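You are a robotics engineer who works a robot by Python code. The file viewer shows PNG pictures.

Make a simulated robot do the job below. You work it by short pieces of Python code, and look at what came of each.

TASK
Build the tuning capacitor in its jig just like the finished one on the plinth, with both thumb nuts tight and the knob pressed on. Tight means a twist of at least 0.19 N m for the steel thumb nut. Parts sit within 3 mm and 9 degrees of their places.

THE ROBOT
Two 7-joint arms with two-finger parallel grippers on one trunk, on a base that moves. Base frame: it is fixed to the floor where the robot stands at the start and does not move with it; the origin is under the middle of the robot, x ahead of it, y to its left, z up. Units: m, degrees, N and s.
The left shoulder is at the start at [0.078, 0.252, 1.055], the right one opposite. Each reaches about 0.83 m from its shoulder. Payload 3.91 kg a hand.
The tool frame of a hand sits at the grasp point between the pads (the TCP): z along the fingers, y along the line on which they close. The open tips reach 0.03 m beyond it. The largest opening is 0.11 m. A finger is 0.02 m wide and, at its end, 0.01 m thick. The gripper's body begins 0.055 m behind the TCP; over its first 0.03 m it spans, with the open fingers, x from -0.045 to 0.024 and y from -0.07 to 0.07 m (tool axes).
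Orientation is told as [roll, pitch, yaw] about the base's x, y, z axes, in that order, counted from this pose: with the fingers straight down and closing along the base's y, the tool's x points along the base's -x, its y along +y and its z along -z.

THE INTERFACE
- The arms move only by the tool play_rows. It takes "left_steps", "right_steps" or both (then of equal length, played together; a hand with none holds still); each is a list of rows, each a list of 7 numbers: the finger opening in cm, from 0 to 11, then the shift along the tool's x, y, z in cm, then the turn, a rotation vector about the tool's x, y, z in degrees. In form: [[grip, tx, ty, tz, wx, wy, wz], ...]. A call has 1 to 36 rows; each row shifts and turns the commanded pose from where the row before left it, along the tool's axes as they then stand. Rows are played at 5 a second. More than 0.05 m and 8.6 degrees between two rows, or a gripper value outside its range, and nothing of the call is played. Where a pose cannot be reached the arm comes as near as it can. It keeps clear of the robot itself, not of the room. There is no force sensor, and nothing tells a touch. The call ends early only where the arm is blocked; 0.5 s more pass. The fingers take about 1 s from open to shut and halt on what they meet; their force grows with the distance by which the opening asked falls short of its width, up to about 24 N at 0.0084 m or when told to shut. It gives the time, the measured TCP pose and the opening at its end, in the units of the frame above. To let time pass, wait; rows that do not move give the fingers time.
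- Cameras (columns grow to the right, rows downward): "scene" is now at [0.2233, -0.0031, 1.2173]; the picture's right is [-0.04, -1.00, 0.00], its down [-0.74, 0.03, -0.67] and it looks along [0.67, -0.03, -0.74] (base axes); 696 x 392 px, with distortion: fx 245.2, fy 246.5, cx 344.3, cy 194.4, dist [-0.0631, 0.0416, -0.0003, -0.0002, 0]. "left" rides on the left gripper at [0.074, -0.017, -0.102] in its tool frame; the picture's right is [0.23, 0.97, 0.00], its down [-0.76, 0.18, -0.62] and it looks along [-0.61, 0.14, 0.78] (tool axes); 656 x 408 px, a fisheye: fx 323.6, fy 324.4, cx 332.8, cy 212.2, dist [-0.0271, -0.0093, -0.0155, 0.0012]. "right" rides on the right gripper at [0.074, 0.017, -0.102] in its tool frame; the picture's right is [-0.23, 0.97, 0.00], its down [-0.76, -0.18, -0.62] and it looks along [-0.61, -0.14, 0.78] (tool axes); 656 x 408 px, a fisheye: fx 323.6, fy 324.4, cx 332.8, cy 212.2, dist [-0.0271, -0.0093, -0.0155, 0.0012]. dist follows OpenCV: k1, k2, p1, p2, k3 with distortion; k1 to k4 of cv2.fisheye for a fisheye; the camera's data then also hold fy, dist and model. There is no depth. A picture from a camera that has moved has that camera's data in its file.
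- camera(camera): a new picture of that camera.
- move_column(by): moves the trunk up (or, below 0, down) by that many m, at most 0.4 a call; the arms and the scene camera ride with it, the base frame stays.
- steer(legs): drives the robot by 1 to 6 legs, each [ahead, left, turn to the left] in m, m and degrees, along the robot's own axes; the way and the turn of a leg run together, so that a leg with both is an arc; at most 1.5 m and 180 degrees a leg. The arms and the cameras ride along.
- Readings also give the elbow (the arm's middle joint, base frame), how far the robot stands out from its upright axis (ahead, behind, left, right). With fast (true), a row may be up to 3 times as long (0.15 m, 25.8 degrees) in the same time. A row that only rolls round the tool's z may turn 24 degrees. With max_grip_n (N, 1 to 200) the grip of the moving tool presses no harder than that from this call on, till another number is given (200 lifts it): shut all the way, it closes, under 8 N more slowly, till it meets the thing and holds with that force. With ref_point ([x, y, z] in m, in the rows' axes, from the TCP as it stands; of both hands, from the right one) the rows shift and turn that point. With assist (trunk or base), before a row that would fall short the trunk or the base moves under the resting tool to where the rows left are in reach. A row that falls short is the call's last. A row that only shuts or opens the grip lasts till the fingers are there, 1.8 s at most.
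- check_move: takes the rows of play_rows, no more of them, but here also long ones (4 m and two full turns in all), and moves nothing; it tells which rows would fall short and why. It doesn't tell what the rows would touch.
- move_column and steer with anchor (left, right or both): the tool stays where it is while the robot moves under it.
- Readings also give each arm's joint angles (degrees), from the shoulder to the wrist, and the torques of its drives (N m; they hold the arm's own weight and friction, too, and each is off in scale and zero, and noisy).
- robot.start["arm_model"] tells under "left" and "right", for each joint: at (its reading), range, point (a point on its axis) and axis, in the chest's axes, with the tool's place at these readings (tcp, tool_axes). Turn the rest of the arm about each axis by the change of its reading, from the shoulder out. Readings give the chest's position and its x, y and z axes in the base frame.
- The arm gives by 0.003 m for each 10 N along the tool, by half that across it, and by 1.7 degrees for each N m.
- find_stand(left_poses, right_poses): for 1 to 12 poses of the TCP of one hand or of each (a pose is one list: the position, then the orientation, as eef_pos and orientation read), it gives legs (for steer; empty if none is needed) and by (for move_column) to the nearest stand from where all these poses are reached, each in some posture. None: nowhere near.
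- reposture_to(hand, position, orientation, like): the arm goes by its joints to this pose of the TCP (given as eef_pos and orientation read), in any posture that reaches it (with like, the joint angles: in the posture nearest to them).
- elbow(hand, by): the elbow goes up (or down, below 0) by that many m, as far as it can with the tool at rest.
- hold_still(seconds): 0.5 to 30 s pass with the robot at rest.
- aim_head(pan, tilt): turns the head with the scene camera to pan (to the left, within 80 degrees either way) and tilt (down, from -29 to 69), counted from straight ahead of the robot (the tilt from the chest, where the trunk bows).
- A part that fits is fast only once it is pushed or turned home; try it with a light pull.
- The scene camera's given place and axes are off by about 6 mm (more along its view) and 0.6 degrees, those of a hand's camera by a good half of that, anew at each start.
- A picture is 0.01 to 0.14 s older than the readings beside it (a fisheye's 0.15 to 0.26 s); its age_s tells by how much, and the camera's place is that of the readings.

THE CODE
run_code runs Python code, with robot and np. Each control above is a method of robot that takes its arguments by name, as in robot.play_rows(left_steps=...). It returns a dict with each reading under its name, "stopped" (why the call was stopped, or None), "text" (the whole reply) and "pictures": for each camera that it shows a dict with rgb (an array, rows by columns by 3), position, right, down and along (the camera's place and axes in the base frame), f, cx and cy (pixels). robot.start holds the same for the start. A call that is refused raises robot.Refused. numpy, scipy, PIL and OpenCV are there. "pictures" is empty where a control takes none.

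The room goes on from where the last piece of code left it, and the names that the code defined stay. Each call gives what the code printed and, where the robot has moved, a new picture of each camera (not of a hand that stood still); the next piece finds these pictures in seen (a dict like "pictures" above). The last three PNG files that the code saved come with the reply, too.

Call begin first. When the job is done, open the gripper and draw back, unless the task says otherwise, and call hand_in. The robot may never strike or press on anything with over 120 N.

Request:
begin()

```text
The code runs in /workdir/runs/start0.
time: 0.0
left_eef_pos: [0.5178, 0.2351, 1.2174]
left_orientation: [0.0, 0.0, 0.2]
left_grip_width: 0.1101
left_joint angles: [167.0, 30.7, -100.5, 68.5, -58.1, 115.2, -138.4]
left_joint torques: [16.36, -2.27, 4.96, -3.08, -0.13, -0.04, -0.01]
left_elbow: [0.2963, 0.3964, 1.2638]
right_eef_pos: [0.3962, -0.1722, 1.1903]
right_orientation: [0.1, 0.0, -0.1]
right_grip_width: 0.1102
right_joint angles: [159.8, 36.5, -78.6, 99.1, -51.8, 115.2, -105.3]
right_joint torques: [9.72, -1.13, 7.52, -5.24, -0.03, 0.16, 0.1]
right_elbow: [0.3008, -0.4278, 1.2323]
trunk travel left (down, up): [-0.318, 0.196]
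robot x, y, heading: [-0.0001, 0.0016, 0.0]
stands out: [0.57, 0.313, 0.47, 0.498]
chest position: [0.0613, 0.0007, 1.0664]
chest axes: [[0.842, 0.0, -0.5396], [0.0, 1.0, 0.0], [0.5396, 0.0, 0.842]]
head pan, tilt: [-2.2, 47.9]
at 0 s; pictures: scene, right, left
```

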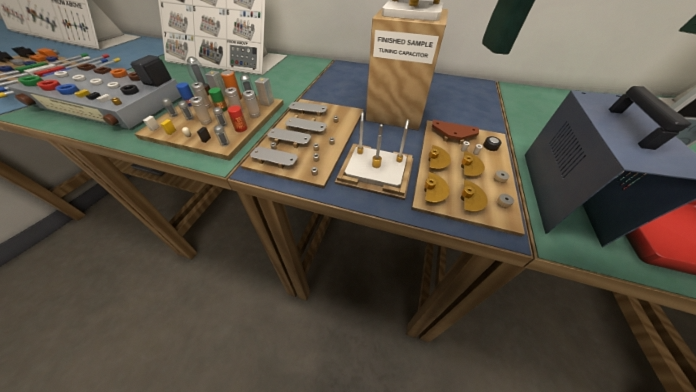

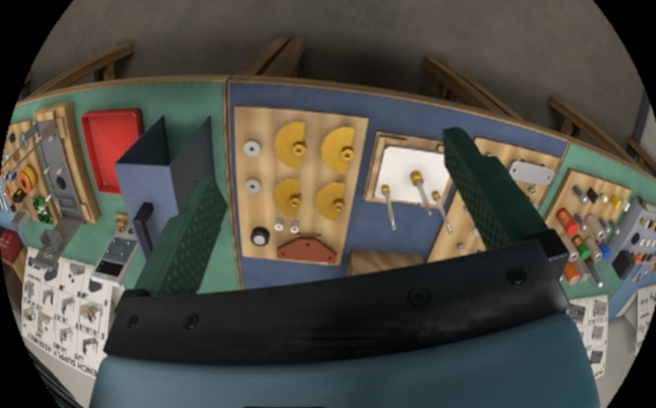

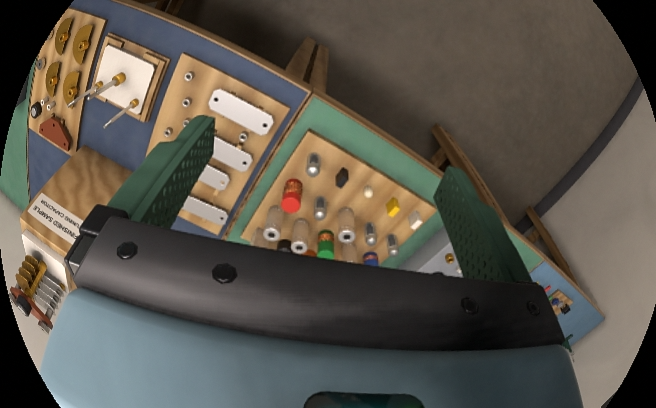

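```python
import pprint, os, time
s = robot.start
for k,v in s.items():
    if k!='pictures': pprint.pprint((k,v))
for k,p in s['pictures'].items():
    print(k, {a:(b if a!='rgb' else b.shape) for a,b in p.items()})
print(os.getcwd(), os.listdir('.'))
from PIL import Image
im = Image.fromarray(s['pictures']['scene']['rgb'])
im.crop((230,0,540,250)).resize((1240,1000),Image.LANCZOS).save('a.png')
```

```text
('stopped', None)
('text',
 'time: 0.0\n'
 'left_eef_pos: [0.5178, 0.2351, 1.2174]\n'
 'left_orientation: [0.0, 0.0, 0.2]\n'
 'left_grip_width: 0.1101\n'
 'left_joint angles: [167.0, 30.7, -100.5, 68.5, -58.1, 115.2, -138.4]\n'
 'left_joint torques: [16.36, -2.27, 4.96, -3.08, -0.13, -0.04, -0.01]\n'
 'left_elbow: [0.2963, 0.3964, 1.2638]\n'
 'right_eef_pos: [0.3962, -0.1722, 1.1903]\n'
 'right_orientation: [0.1, 0.0, -0.1]\n'
 'right_grip_width: 0.1102\n'
 'right_joint angles: [159.8, 36.5, -78.6, 99.1, -51.8, 115.2, -105.3]\n'
 'right_joint torques: [9.72, -1.13, 7.52, -5.24, -0.03, 0.16, 0.1]\n'
 'right_elbow: [0.3008, -0.4278, 1.2323]\n'
 'trunk travel left (down, up): [-0.318, 0.196]\n'
 'robot x, y, heading: [-0.0001, 0.0016, 0.0]\n'
 'stands out: [0.57, 0.313, 0.47, 0.498]\n'
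 'chest position: [0.0613, 0.0007, 1.0664]\n'
 'chest axes: [[0.842, 0.0, -0.5396], [0.0, 1.0, 0.0], [0.5396, 0.0, 0.842]]\n'
 'head pan, tilt: [-2.2, 47.9]')
('time', 0.0)
('left_eef_pos', [0.5178, 0.2351, 1.2174])
('left_orientation', [0.0, 0.0, 0.2])
('left_grip_width', 0.1101)
('left_joint angles', [167.0, 30.7, -100.5, 68.5, -58.1, 115.2, -138.4])
('left_joint torques', [16.36, -2.27, 4.96, -3.08, -0.13, -0.04, -0.01])
('left_elbow', [0.2963, 0.3964, 1.2638])
('right_eef_pos', [0.3962, -0.1722, 1.1903])
('right_orientation', [0.1, 0.0, -0.1])
('right_grip_width', 0.1102)
('right_joint angles', [159.8, 36.5, -78.6, 99.1, -51.8, 115.2, -105.3])
('right_joint torques', [9.72, -1.13, 7.52, -5.24, -0.03, 0.16, 0.1])
('right_elbow', [0.3008, -0.4278, 1.2323])
('trunk travel left (down, up)', [-0.318, 0.196])
('robot x, y, heading', [-0.0001, 0.0016, 0.0])
('stands out', [0.57, 0.313, 0.47, 0.498])
('chest position', [0.0613, 0.0007, 1.0664])
('chest axes', [[0.842, 0.0, -0.5396], [0.0, 1.0, 0.0], [0.5396, 0.0, 0.842]])
('head pan, tilt', [-2.2, 47.9])
('arm_model',
 {'left': {'at': [166.96, 30.68, -100.46, 68.46, -58.1, 115.16, -138.43],
           'axis': [[0.0, -1.0, 0.0],
                    [-0.9742, 0.0, 0.2256],
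                    [-0.1941, -0.5102, -0.8379],
                    [0.9371, 0.1561, -0.3121],
                    [-0.341, 0.5994, -0.7242],
                    [0.558, 0.749, 0.3572],
                    [-0.5398, 0.0007, 0.8418]],
           'point': [[0.02, 0.182, 0.0],
                     [0.02, 0.252, 0.0],
                     [0.0394, 0.3029, 0.0837],
                     [0.0933, 0.3964, 0.2923],
                     [0.129, 0.361, 0.3819],
                     [0.2003, 0.2358, 0.5332],
                     [0.23, 0.2358, 0.4869]],
           'range': [[-66.0, 170.0],
                     [-23.0, 147.0],
                     [-147.0, 147.0],
                     [2.0, 144.0],
                     [-164.0, 164.0],
                     [-115.0, 115.0],
                     [-172.0, 172.0]],
           'slides': [False, False, False, False, False, False, False],
           'tcp': [0.3028, 0.2357, 0.3733],
           'tool_axes': [[-0.8418, -0.0014, -0.5398],
                         [-0.0008, 1.0, -0.0013],
                         [0.5398, -0.0007, -0.8418]]},
  'right': {'at': [159.76, 36.55, -78.62, 99.06, -51.8, 115.16, -105.34],
            'axis': [[0.0, -1.0, 0.0],
                     [0.9383, 0.0, -0.346],
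                     [0.2779, -0.5955, 0.7538],
                     [-0.9605, -0.1585, 0.2289],
                     [-0.0272, 0.8715, 0.4896],
                     [-0.8117, 0.2666, -0.5196],
                     [0.5396, 0.0019, -0.8419]],
            'point': [[0.02, -0.182, 0.0],
                      [0.02, -0.252, 0.0],
                      [0.0477, -0.3115, 0.0753],
                      [0.113, -0.4265, 0.2693],
                      [0.1186, -0.3548, 0.3427],
                      [0.113, -0.1727, 0.445],
                      [0.1426, -0.1726, 0.3987]],
            'range': [[-66.0, 170.0],
                      [-23.0, 147.0],
                      [-147.0, 147.0],
                      [2.0, 144.0],
                      [-164.0, 164.0],
                      [-115.0, 115.0],
                      [-172.0, 172.0]],
            'slides': [False, False, False, False, False, False, False],
            'tcp': [0.2155, -0.1724, 0.285],
            'tool_axes': [[-0.8419, 0.0023, -0.5396],
                          [0.0009, 1.0, 0.0028],
                          [0.5396, 0.0019, -0.8419]]}})
scene {'position': array([ 0.2233, -0.0031,  1.2173]), 'right': array([-0.0379, -0.9993,  0.    ]), 'down': array([-0.7413,  0.0281, -0.6706]), 'along': array([ 0.6702, -0.0254, -0.7418]), 'f': 245.2, 'cx': 344.3, 'cy': 194.4, 'fy': 246.5, 'dist': array([-0.0631,  0.0416, -0.0003, -0.0002,  0.    ]), 'model': 'radial', 'age_s': 0.029, 'rgb': (392, 696, 3)}
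right {'position': array([ 0.3223, -0.1547,  1.291 ]), 'right': array([0.2279, 0.9737, 0.0027]), 'down': array([ 0.7613, -0.1799,  0.6229]), 'along': array([ 0.607 , -0.1399, -0.7823]), 'f': 323.6, 'cx': 332.8, 'cy': 212.2, 'fy': 324.4, 'dist': array([-0.0271, -0.0093, -0.0155,  0.0012]), 'model': 'fisheye', 'age_s': 0.244, 'rgb': (408, 656, 3)}
left {'position': array([0.4457, 0.2178, 1.3193]), 'right': array([-2.298e-01,  9.732e-01, -9.000e-04]), 'down': array([0.7611, 0.1804, 0.623 ]), 'along': array([ 0.6065,  0.1425, -0.7822]), 'f': 323.6, 'cx': 332.8, 'cy': 212.2, 'fy': 324.4, 'dist': array([-0.0271, -0.0093, -0.0155,  0.0012]), 'model': 'fisheye', 'age_s': 0.262, 'rgb': (408, 656, 3)}
/workdir/runs/start0 ['now.json', '.link', '.new', '.mark', '.shown', 'printed.txt', 'pics']
at 0 s; pictures: a.png
```

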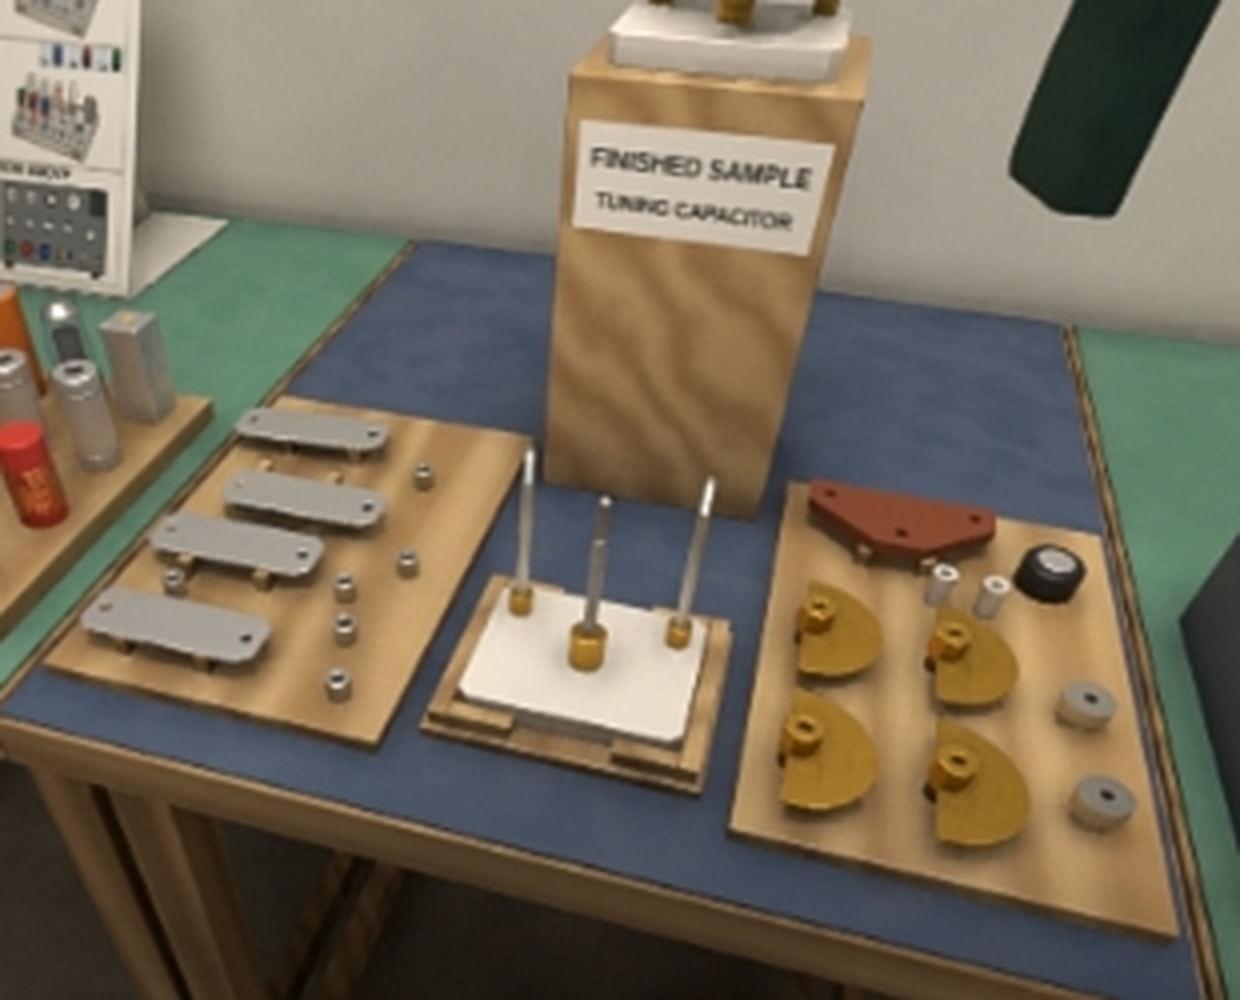

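```python
r = robot.aim_head(pan=-14, tilt=20)
print(r['text'])
r = robot.camera(camera='scene')
print(r['text'])
print({a:(b if a!='rgb' else b.shape) for a,b in r['pictures']['scene'].items()})
im = Image.fromarray(r['pictures']['scene']['rgb'])
im.crop((250,70,450,230)).resize((1200,960),Image.LANCZOS).save('a.png')
```

```text
time: 1.3
left_eef_pos: [0.5178, 0.2351, 1.2174]
left_orientation: [0.0, 0.0, 0.2]
left_grip_width: 0.1101
left_joint angles: [167.0, 30.7, -100.5, 68.5, -58.1, 115.2, -138.4]
left_joint torques: [16.27, -2.32, 5.13, -3.17, -0.11, -0.04, 0.01]
left_elbow: [0.2963, 0.3964, 1.2638]
right_eef_pos: [0.3962, -0.1722, 1.1903]
right_orientation: [0.1, 0.0, -0.1]
right_grip_width: 0.1102
right_joint angles: [159.8, 36.5, -78.6, 99.1, -51.8, 115.2, -105.3]
right_joint torques: [9.74, -1.12, 7.65, -5.34, -0.03, 0.14, 0.1]
right_elbow: [0.3008, -0.4278, 1.2323]
trunk travel left (down, up): [-0.318, 0.196]
robot x, y, heading: [-0.0001, 0.0016, 0.0]
stands out: [0.57, 0.313, 0.47, 0.498]
chest position: [0.0613, 0.0007, 1.0664]
chest axes: [[0.842, 0.0, -0.5395], [0.0, 1.0, 0.0], [0.5395, 0.0, 0.842]]
head pan, tilt: [-14.0, 20.1]
taken
{'position': array([ 0.2362, -0.0239,  1.2622]), 'right': array([-0.2424, -0.9702,  0.    ]), 'down': array([-0.333 ,  0.0832, -0.9392]), 'along': array([ 0.9112, -0.2277, -0.3433]), 'f': 245.2, 'cx': 344.3, 'cy': 194.4, 'fy': 246.5, 'dist': array([-0.0631,  0.0416, -0.0003, -0.0002,  0.    ]), 'model': 'radial', 'age_s': 0.043, 'rgb': (392, 696, 3)}
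at 1 s; pictures: scene, a.png
```

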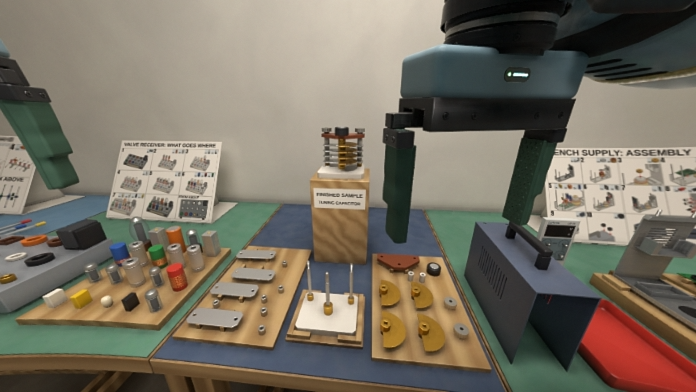

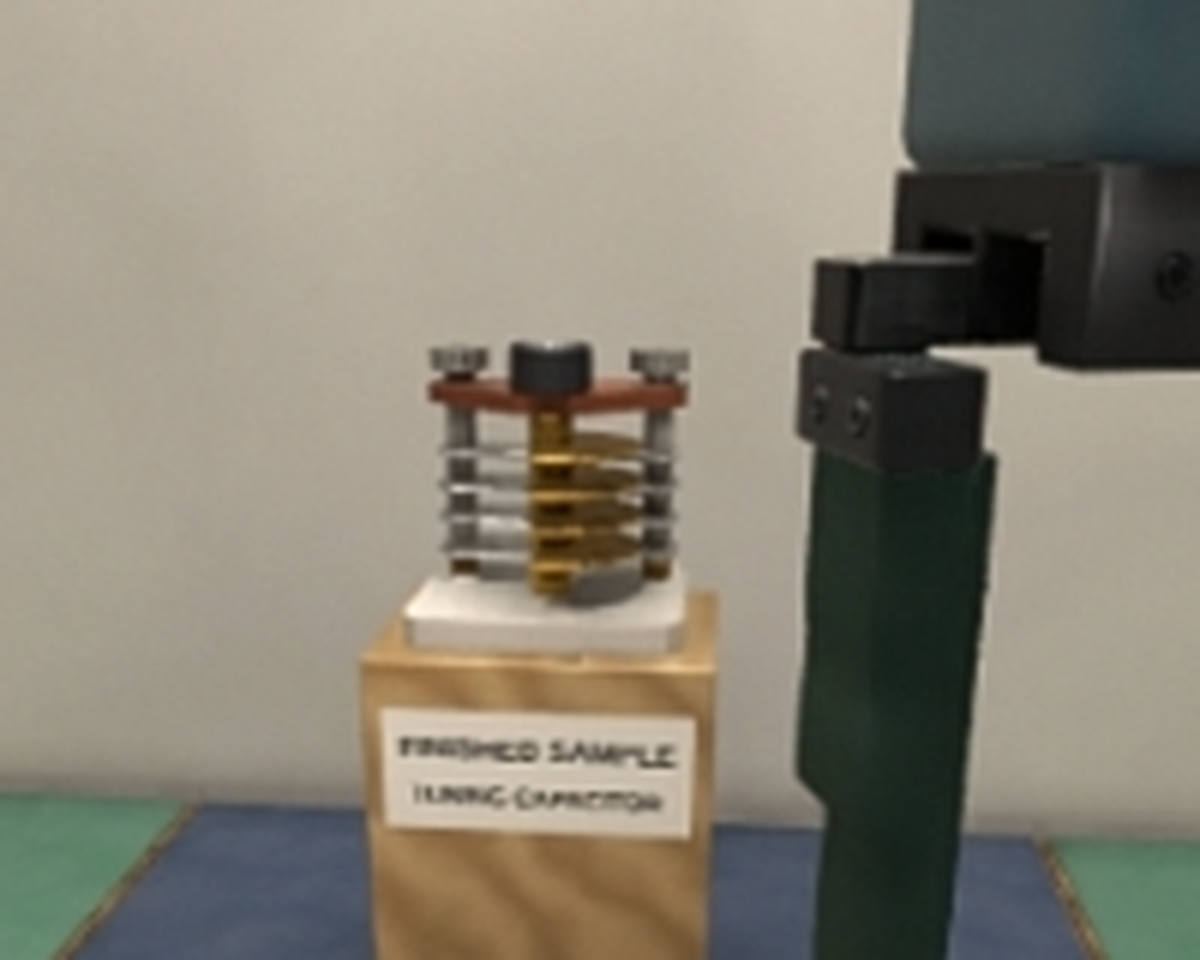

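```python
lib = r'''
import numpy as np, cv2, pickle
from PIL import Image, ImageDraw
from scipy.spatial.transform import Rotation as Rot
R0 = np.diag([-1.,1.,-1.])
def ori2R(o): return Rot.from_euler('xyz', o, degrees=True).as_matrix() @ R0
def R2ori(R): return Rot.from_matrix(R @ R0.T).as_euler('xyz', degrees=True)
def camR(p):
    M = np.array([p['right'],p['down'],p['along']],float).T
    U,_,V = np.linalg.svd(M); return U@V
def proj(p, X):
    X = np.atleast_2d(np.array(X,float))
    Pc = (X - np.array(p['position'])) @ camR(p)
    d = p['dist']
    if p['model']=='fisheye':
        r = np.hypot(Pc[:,0],Pc[:,1]); th = np.arctan2(r,Pc[:,2])
        td = th*(1+d[0]*th**2+d[1]*th**4+d[2]*th**6+d[3]*th**8)
        s = td/np.maximum(r,1e-12)
        u = Pc[:,0]*s; v = Pc[:,1]*s
    else:
        x = Pc[:,0]/Pc[:,2]; y = Pc[:,1]/Pc[:,2]; r2 = x*x+y*y
        k = 1+d[0]*r2+d[1]*r2**2+d[4]*r2**3
        u = x*k+2*d[2]*x*y+d[3]*(r2+2*x*x); v = y*k+d[2]*(r2+2*y*y)+2*d[3]*x*y
    return np.stack([u*p['f']+p['cx'], v*p['fy']+p['cy']],1)
def rayc(p, uv):
    uv = np.atleast_2d(np.array(uv,float))
    u = (uv[:,0]-p['cx'])/p['f']; v=(uv[:,1]-p['cy'])/p['fy']; d=p['dist']
    if p['model']=='fisheye':
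        td = np.hypot(u,v); th = td.copy()
        for i in range(30):
            th = td/(1+d[0]*th**2+d[1]*th**4+d[2]*th**6+d[3]*th**8)
        s = np.sin(th)/np.maximum(td,1e-12)
        D = np.stack([u*s,v*s,np.cos(th)],1)
    else:
        x=u.copy(); y=v.copy()
        for i in range(40):
            r2=x*x+y*y; k=1+d[0]*r2+d[1]*r2**2+d[4]*r2**3
            x=(u-(2*d[2]*x*y+d[3]*(r2+2*x*x)))/k; y=(v-(d[2]*(r2+2*y*y)+2*d[3]*x*y))/k
        D=np.stack([x,y,np.ones_like(x)],1); D/=np.linalg.norm(D,axis=1)[:,None]
    return D
def ray(p, uv): return rayc(p,uv) @ camR(p).T
def onz(p, uv, z):
    D = ray(p,uv); o=np.array(p['position']); t=(z-o[2])/D[:,2]
    X = o+D*t[:,None]
    return X[0] if len(X)==1 else X
def tri(obs):
    A=np.zeros((3,3)); b=np.zeros(3)
    for p,uv in obs:
        d=ray(p,uv)[0]; M=np.eye(3)-np.outer(d,d); A+=M; b+=M@np.array(p['position'])
    X=np.linalg.solve(A,b)
    err=[float(np.linalg.norm(proj(p,X)[0]-np.array(uv))) for p,uv in obs]
    return X, np.round(err,1)
def crop(p, box, scale, name=None, grid=0, marks=None):
    rgb = p['rgb'] if isinstance(p,dict) else p
    x0,y0,x1,y1 = [int(v) for v in box]
    im = Image.fromarray(rgb).crop((x0,y0,x1,y1)).resize((int((x1-x0)*scale),int((y1-y0)*scale)),Image.BICUBIC)
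    dr = ImageDraw.Draw(im)
    if grid:
        for x in range((x0//grid+1)*grid, x1, grid):
            X=(x-x0+0.5)*scale; dr.line([(X,0),(X,8)],fill=(255,255,0)); dr.text((X+2,8),str(x),fill=(255,255,0))
            for y in range((y0//grid+1)*grid, y1, grid):
                Y=(y-y0+0.5)*scale; dr.line([(X-2,Y),(X+2,Y)],fill=(0,255,255)); dr.line([(X,Y-2),(X,Y+2)],fill=(0,255,255))
        for y in range((y0//grid+1)*grid, y1, grid):
            Y=(y-y0+0.5)*scale; dr.line([(0,Y),(8,Y)],fill=(255,255,0)); dr.text((10,Y-5),str(y),fill=(255,255,0))
    if marks is not None:
        for m in np.atleast_2d(marks):
            X=(m[0]-x0+0.5)*scale; Y=(m[1]-y0+0.5)*scale
            dr.ellipse([X-1.5,Y-1.5,X+1.5,Y+1.5],fill=(255,0,0))
    if name: im.save(name)
    return im
'''
open('lib.py','w').write(lib); exec(lib)
S0 = robot.start['pictures']['scene']; R0p = robot.start['pictures']['right']; L0p = robot.start['pictures']['left']; S1 = r['pictures']['scene']
crop(R0p,(225,90,565,290),4,'a.png',grid=20)
crop(S1,(170,110,510,385),4,'b.png',grid=20)
```

```text
at 1 s; pictures: a.png, b.png
```

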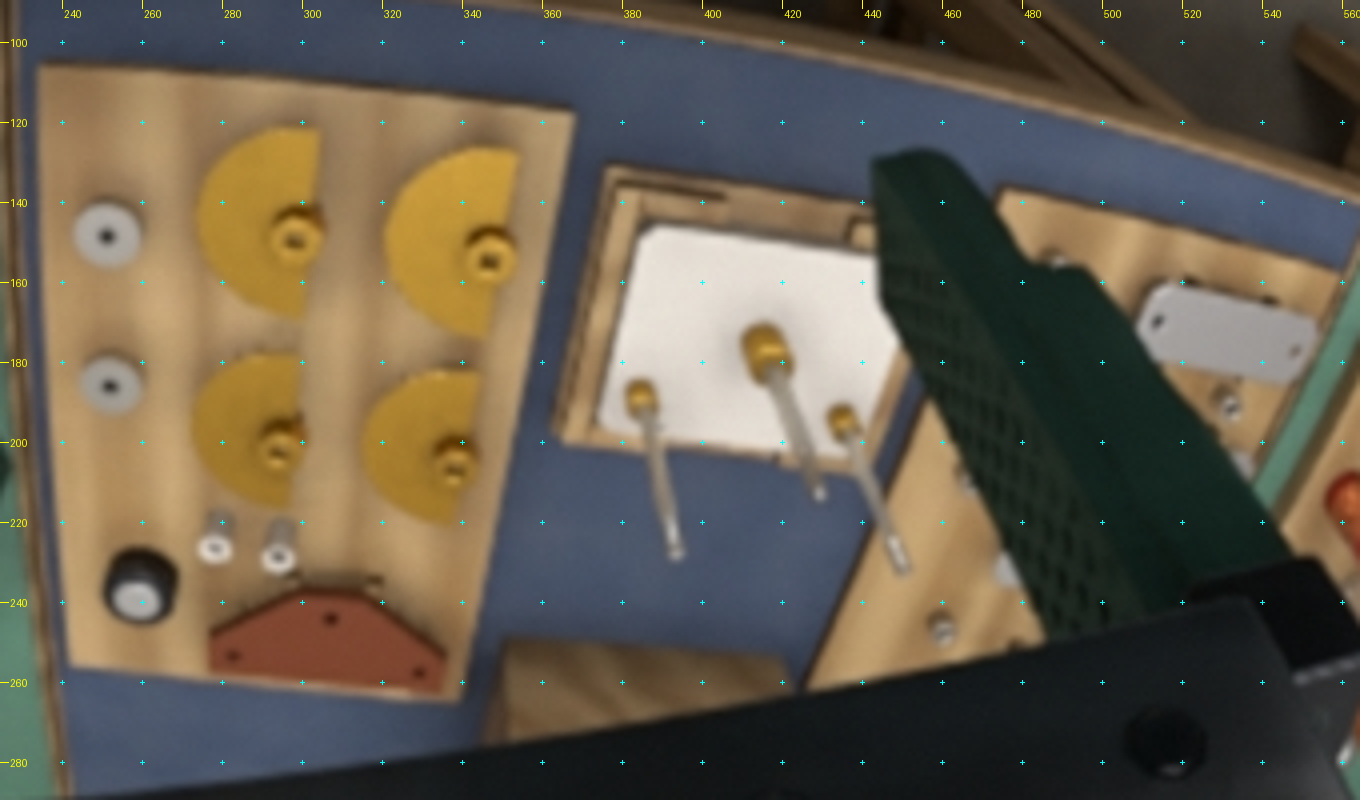

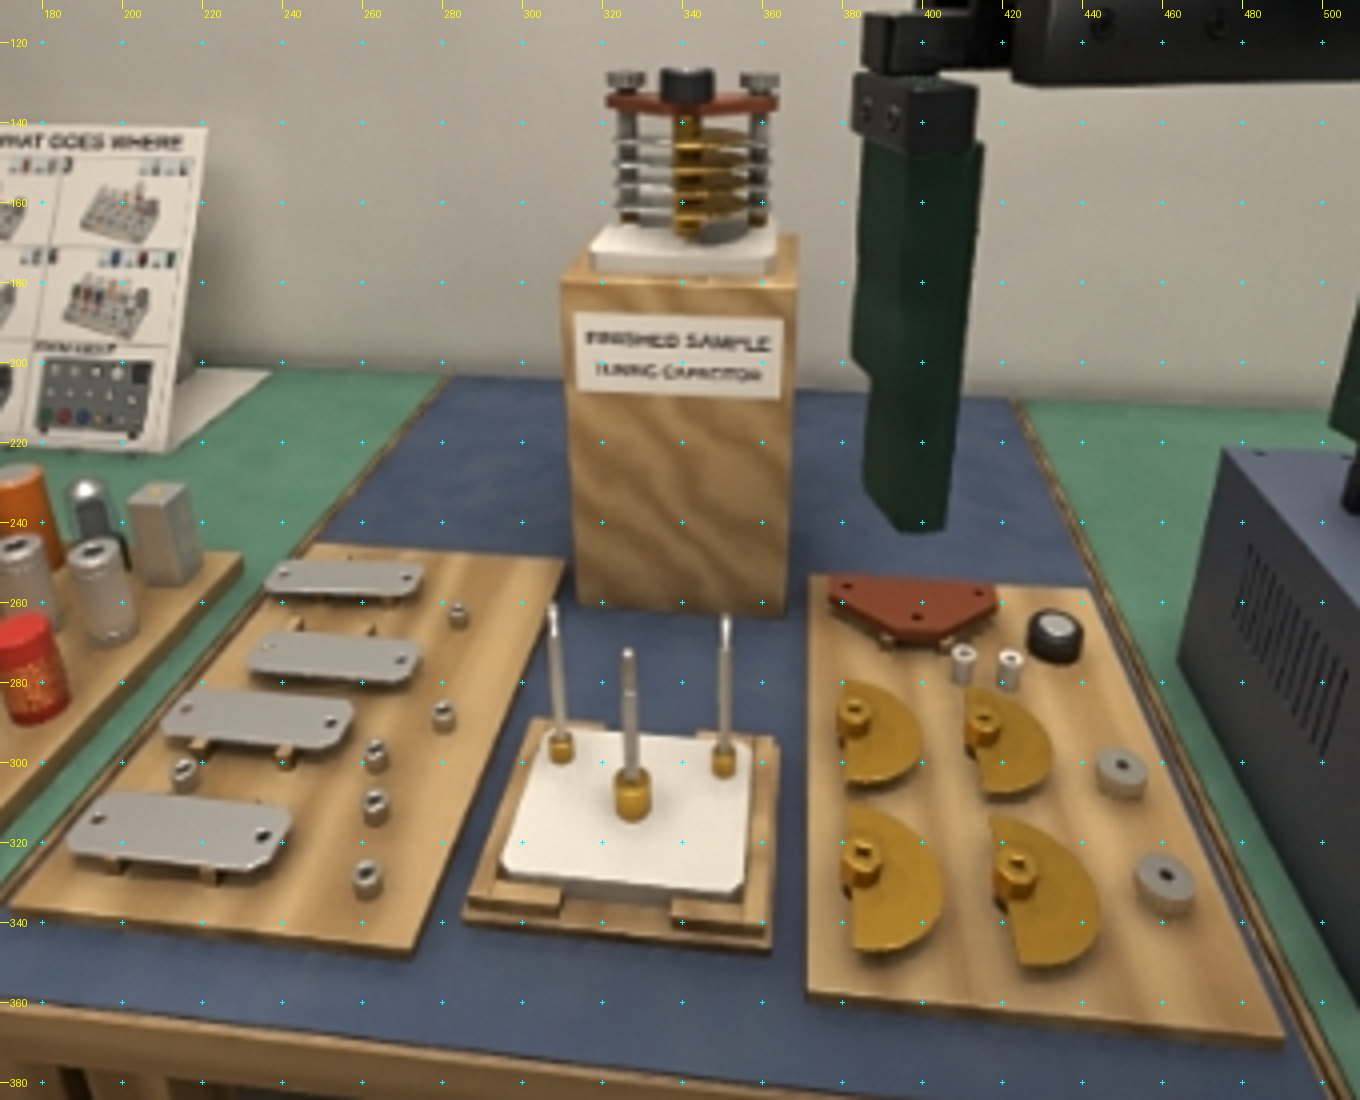

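```python
pts = {
'nut_near':[(R0p,(251.3,148.3)),(S1,(460.9,328.1))],
'nut_far':[(R0p,(251.9,186.0)),(S1,(450,300.7))],
'knob':[(R0p,(259,239.5)),(S1,(433.3,265))],
'shaft_top':[(R0p,(429.3,213)),(S1,(326.5,272))],
'postR_top':[(R0p,(393.3,228)),(S1,(350.8,263.5))],
'postL_top':[(R0p,(450.5,232)),(S1,(307.5,261))],
'vane_nl':[(R0p,(346.7,154.7)),(S1,(385,322.3))],
'vane_nr':[(R0p,(298.2,149.6)),(S1,(423.7,325))],
'boardR_nr':[(R0p,(234,105.5)),(S1,(490.5,369))],
'boardR_nl':[(R0p,(368,118)),(S1,(371.5,357))],
'boardR_fl':[(R0p,(339.5,264.5)),(S1,(372,253.5))],
'boardR_fr':[(R0p,(242.5,255.7)),(S1,(441.5,256.5))],
'bridge_c':[(R0p,(307.3,244)),(S1,(398.5,263.5))],
'plate1_R':[(R0p,(514,169.7)),(S1,(235.3,318.3))],
'plate1_L':[(R0p,(548.3,177.2)),(S1,(194,314.2))],
'plinth_fr':[(R0p,(351,249.5)),(S1,(366,262.5))],
}
for k,o in pts.items():
    X,e = tri(o); print(k, X.round(4), e)
```

```text
nut_near [ 0.5016 -0.314   0.8807] [2.3 2.2]
nut_far [ 0.5638 -0.3364  0.8818] [2.5 2.2]
knob [ 0.6638 -0.36    0.8947] [3.  2.3]
shaft_top [ 0.608  -0.0856  0.9683] [3.2 2.4]
postR_top [ 0.6227 -0.1367  0.9682] [3.1 2.2]
postL_top [ 0.6517 -0.0549  0.9676] [3.  2.2]
vane_nl [ 0.5438 -0.1818  0.8859] [3.  2.5]
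vane_nr [ 0.5173 -0.2457  0.8902] [2.8 2.4]
boardR_nr [ 0.4363 -0.3218  0.8633] [2.3 2.9]
boardR_nl [ 0.505  -0.1419  0.8594] [2.4 2.3]
boardR_fl [ 0.7836 -0.2445  0.8695] [2.5 1.8]
boardR_fr [ 0.7085 -0.4158  0.8803] [2.5 1.9]
bridge_c [ 0.6976 -0.2831  0.8893] [2.9 2.1]
plate1_R [0.6322 0.0933 0.8728] [2.4 2.2]
plate1_L [0.6626 0.1756 0.8722] [2.2 2.1]
plinth_fr [ 0.7487 -0.2149  0.8689] [2.6 1.9]
at 1 s; pictures: none, as the robot has not moved
```

```python
for n,uv,z in [('legL',(305,297),0),('legR',(415,337),0),('edgeL',(228,181),0.85),('edgeR',(532,258),0.85),('legLL',(193,257),0)]:
    print(n, onz(S0,uv,z).round(3))
for n,uv,z in [('plate4',(256,254),0.875),('plate3',(253,273),0.875),('spacer far',(284,262),0.87)]:
    print(n, onz(S1,uv,z).round(3))
r = robot.aim_head(pan=0, tilt=69)
S2 = robot.camera(camera='scene')['pictures']['scene']
print(S2['position'],S2['along'])
```

```text
legL [0.656 0.173 0.   ]
legR [ 0.46  -0.327  0.   ]
edgeL [0.603 0.233 0.85 ]
edgeR [ 0.401 -0.324  0.85 ]
legLL [0.89  0.809 0.   ]
plate4 [0.857 0.075 0.875]
plate3 [0.772 0.075 0.875]
spacer far [ 0.808 -0.001  0.87 ]
[ 0.2239 -0.0091  1.2188] [ 0.6803 -0.0746 -0.7291]
at 3 s; pictures: scene
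```

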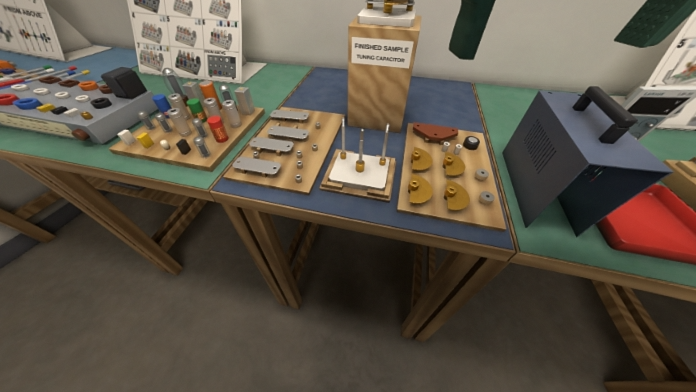

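```python
print(r['text'])
yaw=-20
Lp=[[0.857,0.075,0.90,0,0,yaw],[0.645,0.135,0.90,0,0,yaw],[0.64,-0.095,1.02,0,0,yaw],[0.64,-0.095,0.9,0,0,yaw]]
Rp=[[0.70,-0.283,0.90,0,0,yaw],[0.50,-0.314,0.90,0,0,yaw],[0.64,-0.095,1.02,0,0,yaw],[0.64,-0.095,0.9,0,0,yaw]]
print(robot.find_stand(left_poses=Lp,right_poses=Rp)['text'])
print(robot.find_stand(left_poses=Lp+Rp[:2])['text'])
```

```text
time: 2.6
left_eef_pos: [0.5178, 0.2351, 1.2174]
left_orientation: [0.0, 0.0, 0.2]
left_grip_width: 0.1101
left_joint angles: [167.0, 30.7, -100.5, 68.5, -58.1, 115.2, -138.4]
left_joint torques: [16.43, -2.15, 5.04, -3.14, -0.11, -0.05, 0.01]
left_elbow: [0.2963, 0.3964, 1.2638]
right_eef_pos: [0.3962, -0.1722, 1.1903]
right_orientation: [0.1, 0.0, -0.1]
right_grip_width: 0.1102
right_joint angles: [159.8, 36.5, -78.6, 99.1, -51.8, 115.2, -105.3]
right_joint torques: [9.79, -1.34, 7.71, -5.32, -0.04, 0.16, 0.06]
right_elbow: [0.3008, -0.4278, 1.2323]
trunk travel left (down, up): [-0.318, 0.196]
robot x, y, heading: [-0.0001, 0.0016, 0.0]
stands out: [0.57, 0.313, 0.47, 0.498]
chest position: [0.0613, 0.0007, 1.0664]
chest axes: [[0.8419, 0.0, -0.5396], [0.0, 1.0, 0.0], [0.5396, 0.0, 0.8419]]
head pan, tilt: [-6.3, 46.8]
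cut short: leg 1
legs: [[0.225, 0.0, 0.0], [0.0, 0.0, -15.0]]
by: 0.0
legs: [[0.15, -0.15, 0.0], [0.0, 0.0, -30.0]]
by: 0.0
at 3 s; pictures: scene
```

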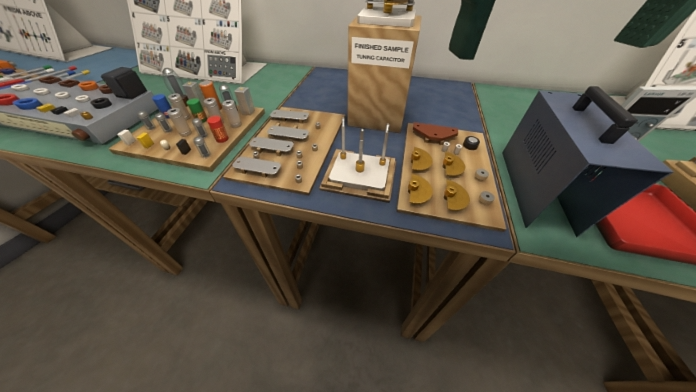

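```python
lib2 = r'''
AM = robot.start['arm_model']
def fk_chest(hand, q):
    m=AM[hand]; R=np.eye(3); t=np.zeros(3); pts=[]
    for i in range(7):
        a=np.array(m['axis'][i]); a=a/np.linalg.norm(a); p=np.array(m['point'][i])
        pts.append(R@p+t)
        Ri=Rot.from_rotvec(a*np.radians(q[i]-m['at'][i])).as_matrix()
        t = t + R@(p-Ri@p); R=R@Ri
    return R@np.array(m['tcp'])+t, R@np.array(m['tool_axes']).T, np.array(pts)
def fk(hand, q, st):
    C=np.array(st['chest axes']).T; c=np.array(st['chest position'])
    p,R,pts=fk_chest(hand,q)
    return C@p+c, C@R, pts@C.T+c
ST = {}
def upd(r):
    for k,v in r.items():
        if k not in ('pictures',): ST[k]=v
    return r
def pose(hand):
    return np.array(ST[hand+'_eef_pos']), ori2R(ST[hand+'_orientation'])
def show(hand=None):
    for h in ([hand] if hand else ['left','right']):
        print(h, ST[h+'_eef_pos'], ST[h+'_orientation'], 'grip',ST[h+'_grip_width'], 'q',ST[h+'_joint angles'],'tau',ST[h+'_joint torques'])
    extra=[l for l in ST['text'].split('\n') if ':' not in l or l.split(':')[0] not in robot.start]
    if ST.get('stopped') or extra: print('  stopped:',ST.get('stopped'),extra)
'''
open('lib2.py','w').write(lib2); exec(lib2)
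upd(r)
for h in ['left','right']:
    p,R,pts = fk(h,ST[h+'_joint angles'],ST); print(p.round(4),R2ori(R).round(2)); print(pts.round(3))
r=upd(robot.move_column(by=0.10)); print(r['text'])
```

```text
[0.5174 0.2367 1.2173] [0.02 0.   0.12]
[[0.078 0.183 1.056]
 [0.078 0.253 1.056]
 [0.14  0.304 1.116]
 [0.297 0.397 1.262]
 [0.376 0.362 1.318]
 [0.517 0.237 1.407]
 [0.517 0.237 1.352]]
[ 0.3962 -0.1715  1.1902] [ 0.02 -0.05 -0.09]
[[ 0.078 -0.181  1.056]
 [ 0.078 -0.251  1.056]
 [ 0.142 -0.311  1.104]
 [ 0.302 -0.426  1.232]
 [ 0.346 -0.354  1.291]
 [ 0.396 -0.172  1.38 ]
 [ 0.396 -0.171  1.325]]
time: 4.4
left_eef_pos: [0.5182, 0.2356, 1.3156]
left_orientation: [-0.1, 0.3, 0.1]
left_grip_width: 0.1101
left_joint angles: [158.5, 27.7, -101.6, 62.3, -59.3, 115.6, -142.2]
left_joint torques: [17.28, -2.22, 5.01, -3.23, -0.19, 0.07, -0.04]
left_elbow: [0.2889, 0.381, 1.3592]
right_eef_pos: [0.3971, -0.1743, 1.289]
right_orientation: [0.2, 0.2, -0.1]
right_grip_width: 0.1102
right_joint angles: [152.2, 35.3, -80.3, 95.2, -53.6, 115.5, -108.7]
right_joint torques: [10.45, -1.47, 8.2, -5.44, 0.05, 0.24, 0.15]
right_elbow: [0.2851, -0.4192, 1.3315]
trunk travel left (down, up): [-0.418, 0.096]
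robot x, y, heading: [0.0, 0.0016, 0.0]
stands out: [0.572, 0.284, 0.454, 0.492]
chest position: [0.0426, -0.0014, 1.1624]
chest axes: [[0.9047, 0.0, -0.426], [0.0, 1.0, 0.0], [0.426, 0.0, 0.9047]]
head pan, tilt: [-6.3, 46.8]
at 4 s; pictures: scene, right, left
```

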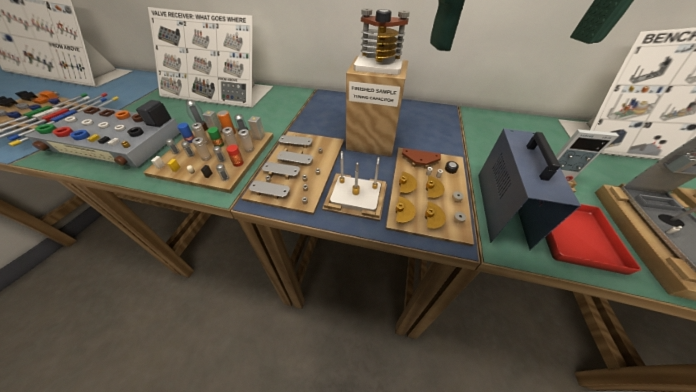

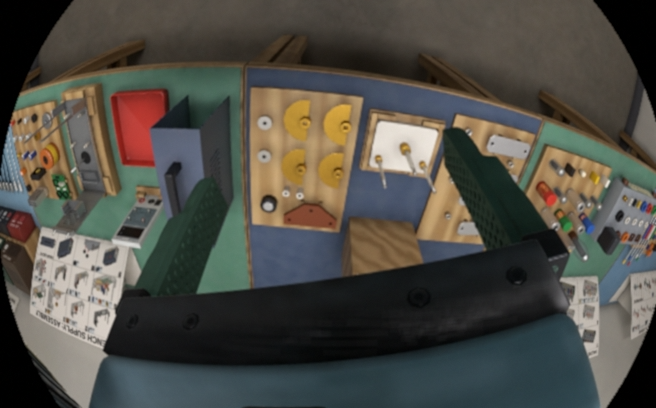

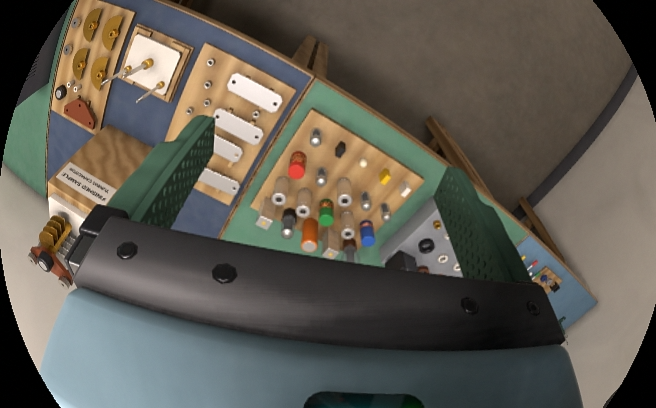

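```python
S3=seen['scene']
a=np.radians(-20.5); U=np.array([np.cos(a),np.sin(a),0]); V=np.array([-np.sin(a),np.cos(a),0])
for n,uv,z in [('legL',(300,307),0),('legR',(404,336),0),('edgeL',(231,211),0.85),('edgeR',(480,263),0.85),('legLL',(190,276),0),('legRR',(580,385),0),('edgeRR',(690,301),0.85),('edgeLL',(60,176),0.85)]:
    X=onz(S3,uv,z); print(n, X.round(3), round(X@U,3), round(X@V,3))
X,e=tri([(S1,(341.3,127)),(S3,(384,10))]); print('knob top',X,e)
crop(S3,(330,0,440,110),9,'a.png',grid=10)
```

```text
legL [0.651 0.173 0.   ] 0.549 0.39
legR [ 0.458 -0.331  0.   ] 0.545 -0.15
edgeL [0.606 0.232 0.85 ] 0.487 0.43
edgeR [ 0.402 -0.323  0.85 ] 0.49 -0.162
legLL [0.885 0.806 0.   ] 0.547 1.065
legRR [ 0.205 -1.028  0.   ] 0.552 -0.891
edgeRR [ 0.298 -0.658  0.85 ] 0.51 -0.512
edgeLL [0.792 0.746 0.85 ] 0.481 0.976
knob top [ 0.86930085 -0.17536369  1.20856863] [0.5 0.5]
at 4 s; pictures: a.png
```

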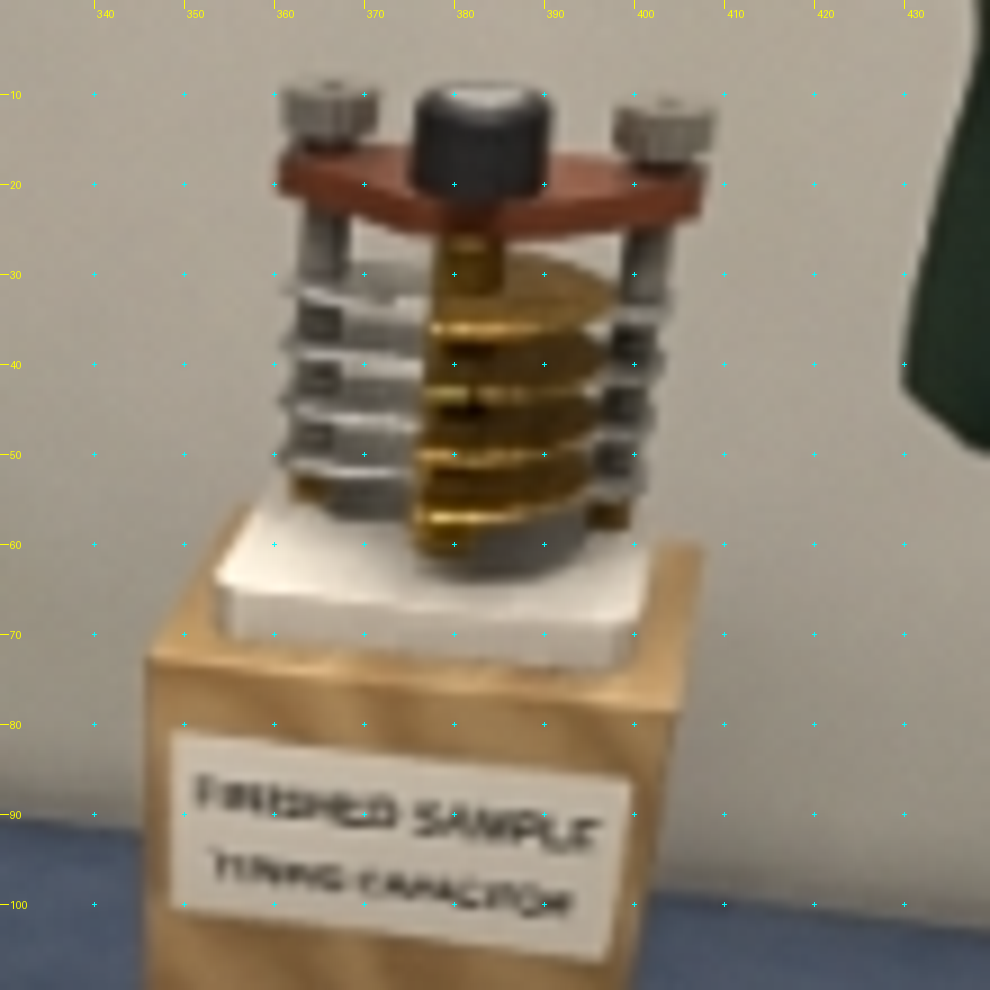

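```python
r=upd(robot.steer(legs=[[0,0,-20.5],[0.06,0.13,0]])); print(r['text'])
r=upd(robot.steer(legs=[[0.09,0,0]])); print(r['text'])
```

```text
time: 7.7
left_eef_pos: [0.6703, 0.1412, 1.3158]
left_orientation: [-0.1, 0.1, -20.3]
left_grip_width: 0.1101
left_joint angles: [158.6, 27.7, -101.6, 62.3, -59.3, 115.6, -142.2]
left_joint torques: [17.18, -1.52, 4.76, -2.99, -0.09, -0.04, -0.02]
left_elbow: [0.505, 0.3548, 1.361]
right_eef_pos: [0.413, -0.1989, 1.2906]
right_orientation: [0.2, 0.1, -20.5]
right_grip_width: 0.1102
right_joint angles: [152.2, 35.3, -80.2, 95.3, -53.6, 115.4, -108.6]
right_joint torques: [10.09, -1.44, 7.82, -5.15, -0.02, 0.19, 0.1]
right_elbow: [0.2244, -0.3918, 1.331]
trunk travel left (down, up): [-0.415, 0.099]
robot x, y, heading: [0.104, 0.1036, -20.7]
stands out: [0.571, 0.284, 0.455, 0.491]
chest position: [0.1419, 0.0872, 1.1622]
chest axes: [[0.8477, -0.3166, -0.4257], [0.3498, 0.9368, -0.0003], [0.3989, -0.1487, 0.9049]]
head pan, tilt: [-6.2, 46.8]
time: 9.2
left_eef_pos: [0.7553, 0.1102, 1.3167]
left_orientation: [-0.1, 0.1, -20.2]
left_grip_width: 0.1101
left_joint angles: [158.6, 27.7, -101.6, 62.3, -59.3, 115.6, -142.2]
left_joint torques: [17.28, -2.07, 4.8, -3.2, -0.06, 0.07, -0.05]
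left_elbow: [0.5905, 0.3231, 1.3616]
right_eef_pos: [0.4988, -0.2305, 1.2884]
right_orientation: [0.1, 0.1, -20.6]
right_grip_width: 0.1102
right_joint angles: [152.2, 35.3, -80.2, 95.3, -53.6, 115.4, -108.6]
right_joint torques: [10.24, -1.14, 8.09, -5.35, 0.05, 0.25, 0.09]
right_elbow: [0.3096, -0.4222, 1.3314]
trunk travel left (down, up): [-0.415, 0.099]
robot x, y, heading: [0.1872, 0.0687, -20.3]
stands out: [0.572, 0.284, 0.454, 0.491]
chest position: [0.2263, 0.0553, 1.1614]
chest axes: [[0.8476, -0.3157, -0.4265], [0.349, 0.9371, 0.0], [0.3997, -0.1488, 0.9045]]
head pan, tilt: [-6.3, 46.8]
at 9 s; pictures: scene, right, left
```

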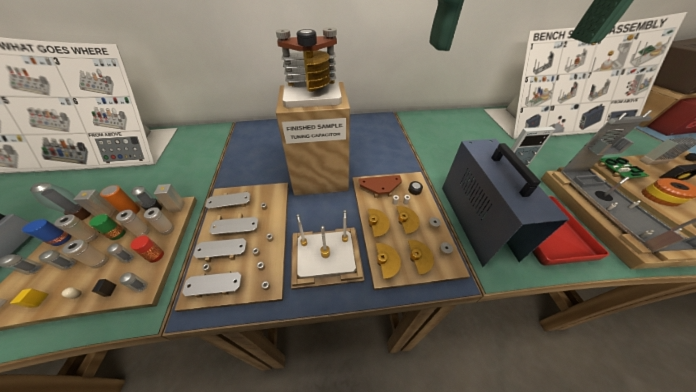

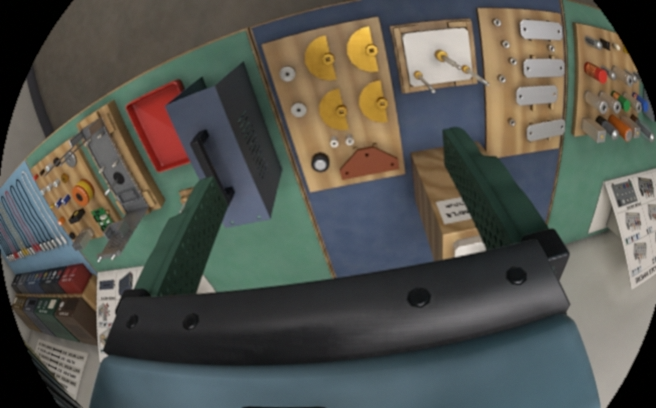

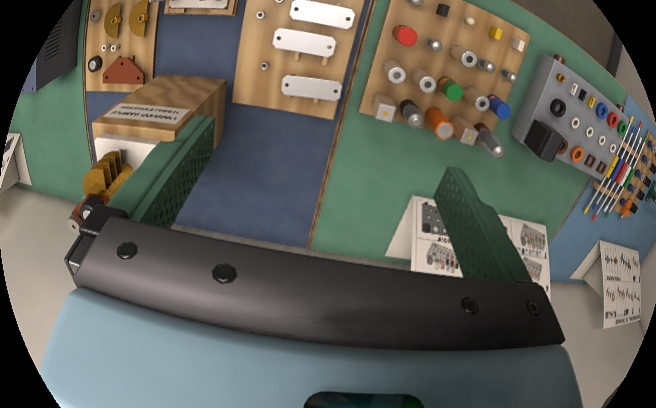

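```python
lib3 = r'''
TH=-20.5; TO=np.array([0.187,0.069,0.0]); TR=Rot.from_euler('z',TH,degrees=True).as_matrix()
def toT(p): return TR.T@(np.array(p)-TO)
def toB(p): return TR@np.array(p)+TO
def poseT(hand):
    p,R=pose(hand); return toT(p), TR.T@R
def fkT(hand,q=None):
    p,R,pts=fk_chest(hand,ST[hand+'_joint angles'] if q is None else q)
    return CH[1]@p+CH[0], CH[1]@R
def camT(p):
    q=dict(p); q['position']=toT(p['position'])
    for k in ('right','down','along'): q[k]=TR.T@np.array(p[k])
    return q
def O(yaw=0,pitch=0,roll=0): return ori2R([roll,pitch,yaw])
def mkrows(p0,R0_,p1,R1,grip,step=0.03,astep=7.0,n=None):
    d=np.array(p1)-p0; w=Rot.from_matrix(R0_.T@R1).as_rotvec()
    if n is None:
        n=max(1,int(np.ceil(max(np.linalg.norm(d)/step,np.degrees(np.linalg.norm(w))/astep)-1e-9)))
    rows=[]; R=R0_.copy(); dR=Rot.from_rotvec(w/n).as_matrix()
    for i in range(n):
        rows.append([float(grip*100)]+list(map(float,R.T@d/n*100))+list(map(float,np.degrees(w/n))))
        R=R@dR
    return rows
def play(hand,rows,**kw):
    for i in range(0,len(rows),36):
        r=upd(robot.play_rows(**{hand+'_steps':rows[i:i+36]},**kw))
        bad = r.get('stopped') or any(l.split(':')[0] not in robot.start for l in r['text'].split('\n'))
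        if bad: return r,False
    return r,True
def go(hand,p=None,R=None,grip=None,step=0.03,astep=7.0,n=None,hold=0,quiet=False,via=None,**kw):
    c=CMD[hand]
    p=c['p'].copy() if p is None else np.array(p,float); R=c['R'].copy() if R is None else R
    g=c['g'] if grip is None else grip
    rows=[]; pp,RR=c['p'],c['R']
    for w in (via or []):
        wp=np.array(w[0],float); wR=RR if w[1] is None else w[1]
        rows+=mkrows(pp,RR,wp,wR,g,step,astep); pp,RR=wp,wR
    rows+=mkrows(pp,RR,p,R,g,step,astep,n)+[[g*100,0,0,0,0,0,0]]*hold
    r,ok=play(hand,rows,**kw)
    c['p'],c['R'],c['g']=p,R,g
    pm,Rm=poseT(hand)
    LOG.append(dict(hand=hand,cp=p.copy(),cR=R.copy(),mp=pm,mR=Rm,q=ST[hand+'_joint angles'],tau=ST[hand+'_joint torques'],chest=ST['chest position'],axes=ST['chest axes'],t=ST['time'],ok=ok))
    if not quiet or not ok: rep(hand)
    if not ok:
        print('NOT OK:',r.get('stopped'),[l for l in r['text'].split('\n') if l.split(':')[0] not in robot.start])
        raise RuntimeError('move fell short')
    return r
def rep(hand):
    c=CMD[hand]; pm,Rm=poseT(hand)
    print(hand[0].upper(),'cmd',(c['p']*1000).round(1),'meas-cmd',((pm-c['p'])*1000).round(1),'rot',np.degrees(Rot.from_matrix(Rm@c['R'].T).as_rotvec()).round(2),'g',round(ST[hand+'_grip_width']*1000,1),'q',ST[hand+'_joint angles'],'tau',ST[hand+'_joint torques'],'chest',toT(ST['chest position']).round(4))
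def resync(hand):
    p,R=poseT(hand); CMD[hand]['p']=p; CMD[hand]['R']=R
def snap(cam):
    p=camT(robot.camera(camera=cam)['pictures'][cam])
    if cam!='scene':
        p['cp']=CMD[cam]['p'].copy(); p['cR']=CMD[cam]['R'].copy(); p['mp'],p['mR']=poseT(cam); p['q']=ST[cam+'_joint angles']; p['grip']=ST[cam+'_grip_width']
    p['cam']=cam; p['id']=len(PICS); PICS.append(p); return p
def check(hand,p,R,via=None):
    c=CMD[hand]; rows=[]; pp,RR=c['p'],c['R']
    for w in (via or [])+[(p,R)]:
        wp=np.array(w[0],float); rows+=mkrows(pp,RR,wp,w[1],c['g'],0.05,15); pp,RR=wp,w[1]
    return robot.check_move(**{hand+'_steps':rows})['text']
'''
open('lib3.py','w').write(lib3); exec(lib3)
np.set_printoptions(suppress=True,linewidth=200)
CMD={}; LOG=[]; PICS=[]
for h in ['left','right']:
    p,R=poseT(h); CMD[h]=dict(p=p,R=R,g=0.11); print(h,p.round(4),R2ori(R).round(2))
print(check('right',[0.42,-0.27,1.10],O()))
print(check('left',[0.45,0.20,1.10],O()))
go('right',[0.42,-0.27,1.10],O())
go('left',[0.45,0.20,1.10],O())
print(ST['text'])
```

```text
left [0.5179 0.2376 1.3167] [-0.1  0.1  0.3]
right [ 0.3969 -0.1713  1.2884] [ 0.1  0.1 -0.1]
every row is in reach
every row is in reach
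R cmd [ 420. -270. 1100.] meas-cmd [0.8 0.4 1.1] rot [ 0.1 -0.  -0.1] g 110.2 q [137.1, 58.1, -91.4, 116.8, -71.6, 99.9, -119.7] tau [10.12, -2.42, 9.79, -3.14, 0.0, 0.2, 0.16] chest [0.0423 0.0005 1.1628]
NOT OK: None ["right joints allow a turn about the tool's z of: [300.0, -50.0]"]
Traceback (most recent call last):
  File "code10", line 72, in <module>
    go('right',[0.42,-0.27,1.10],O())
    ~~^^^^^^^^^^^^^^^^^^^^^^^^^^^^^^^
RuntimeError: move fell short
at 11 s; pictures: scene, right
```

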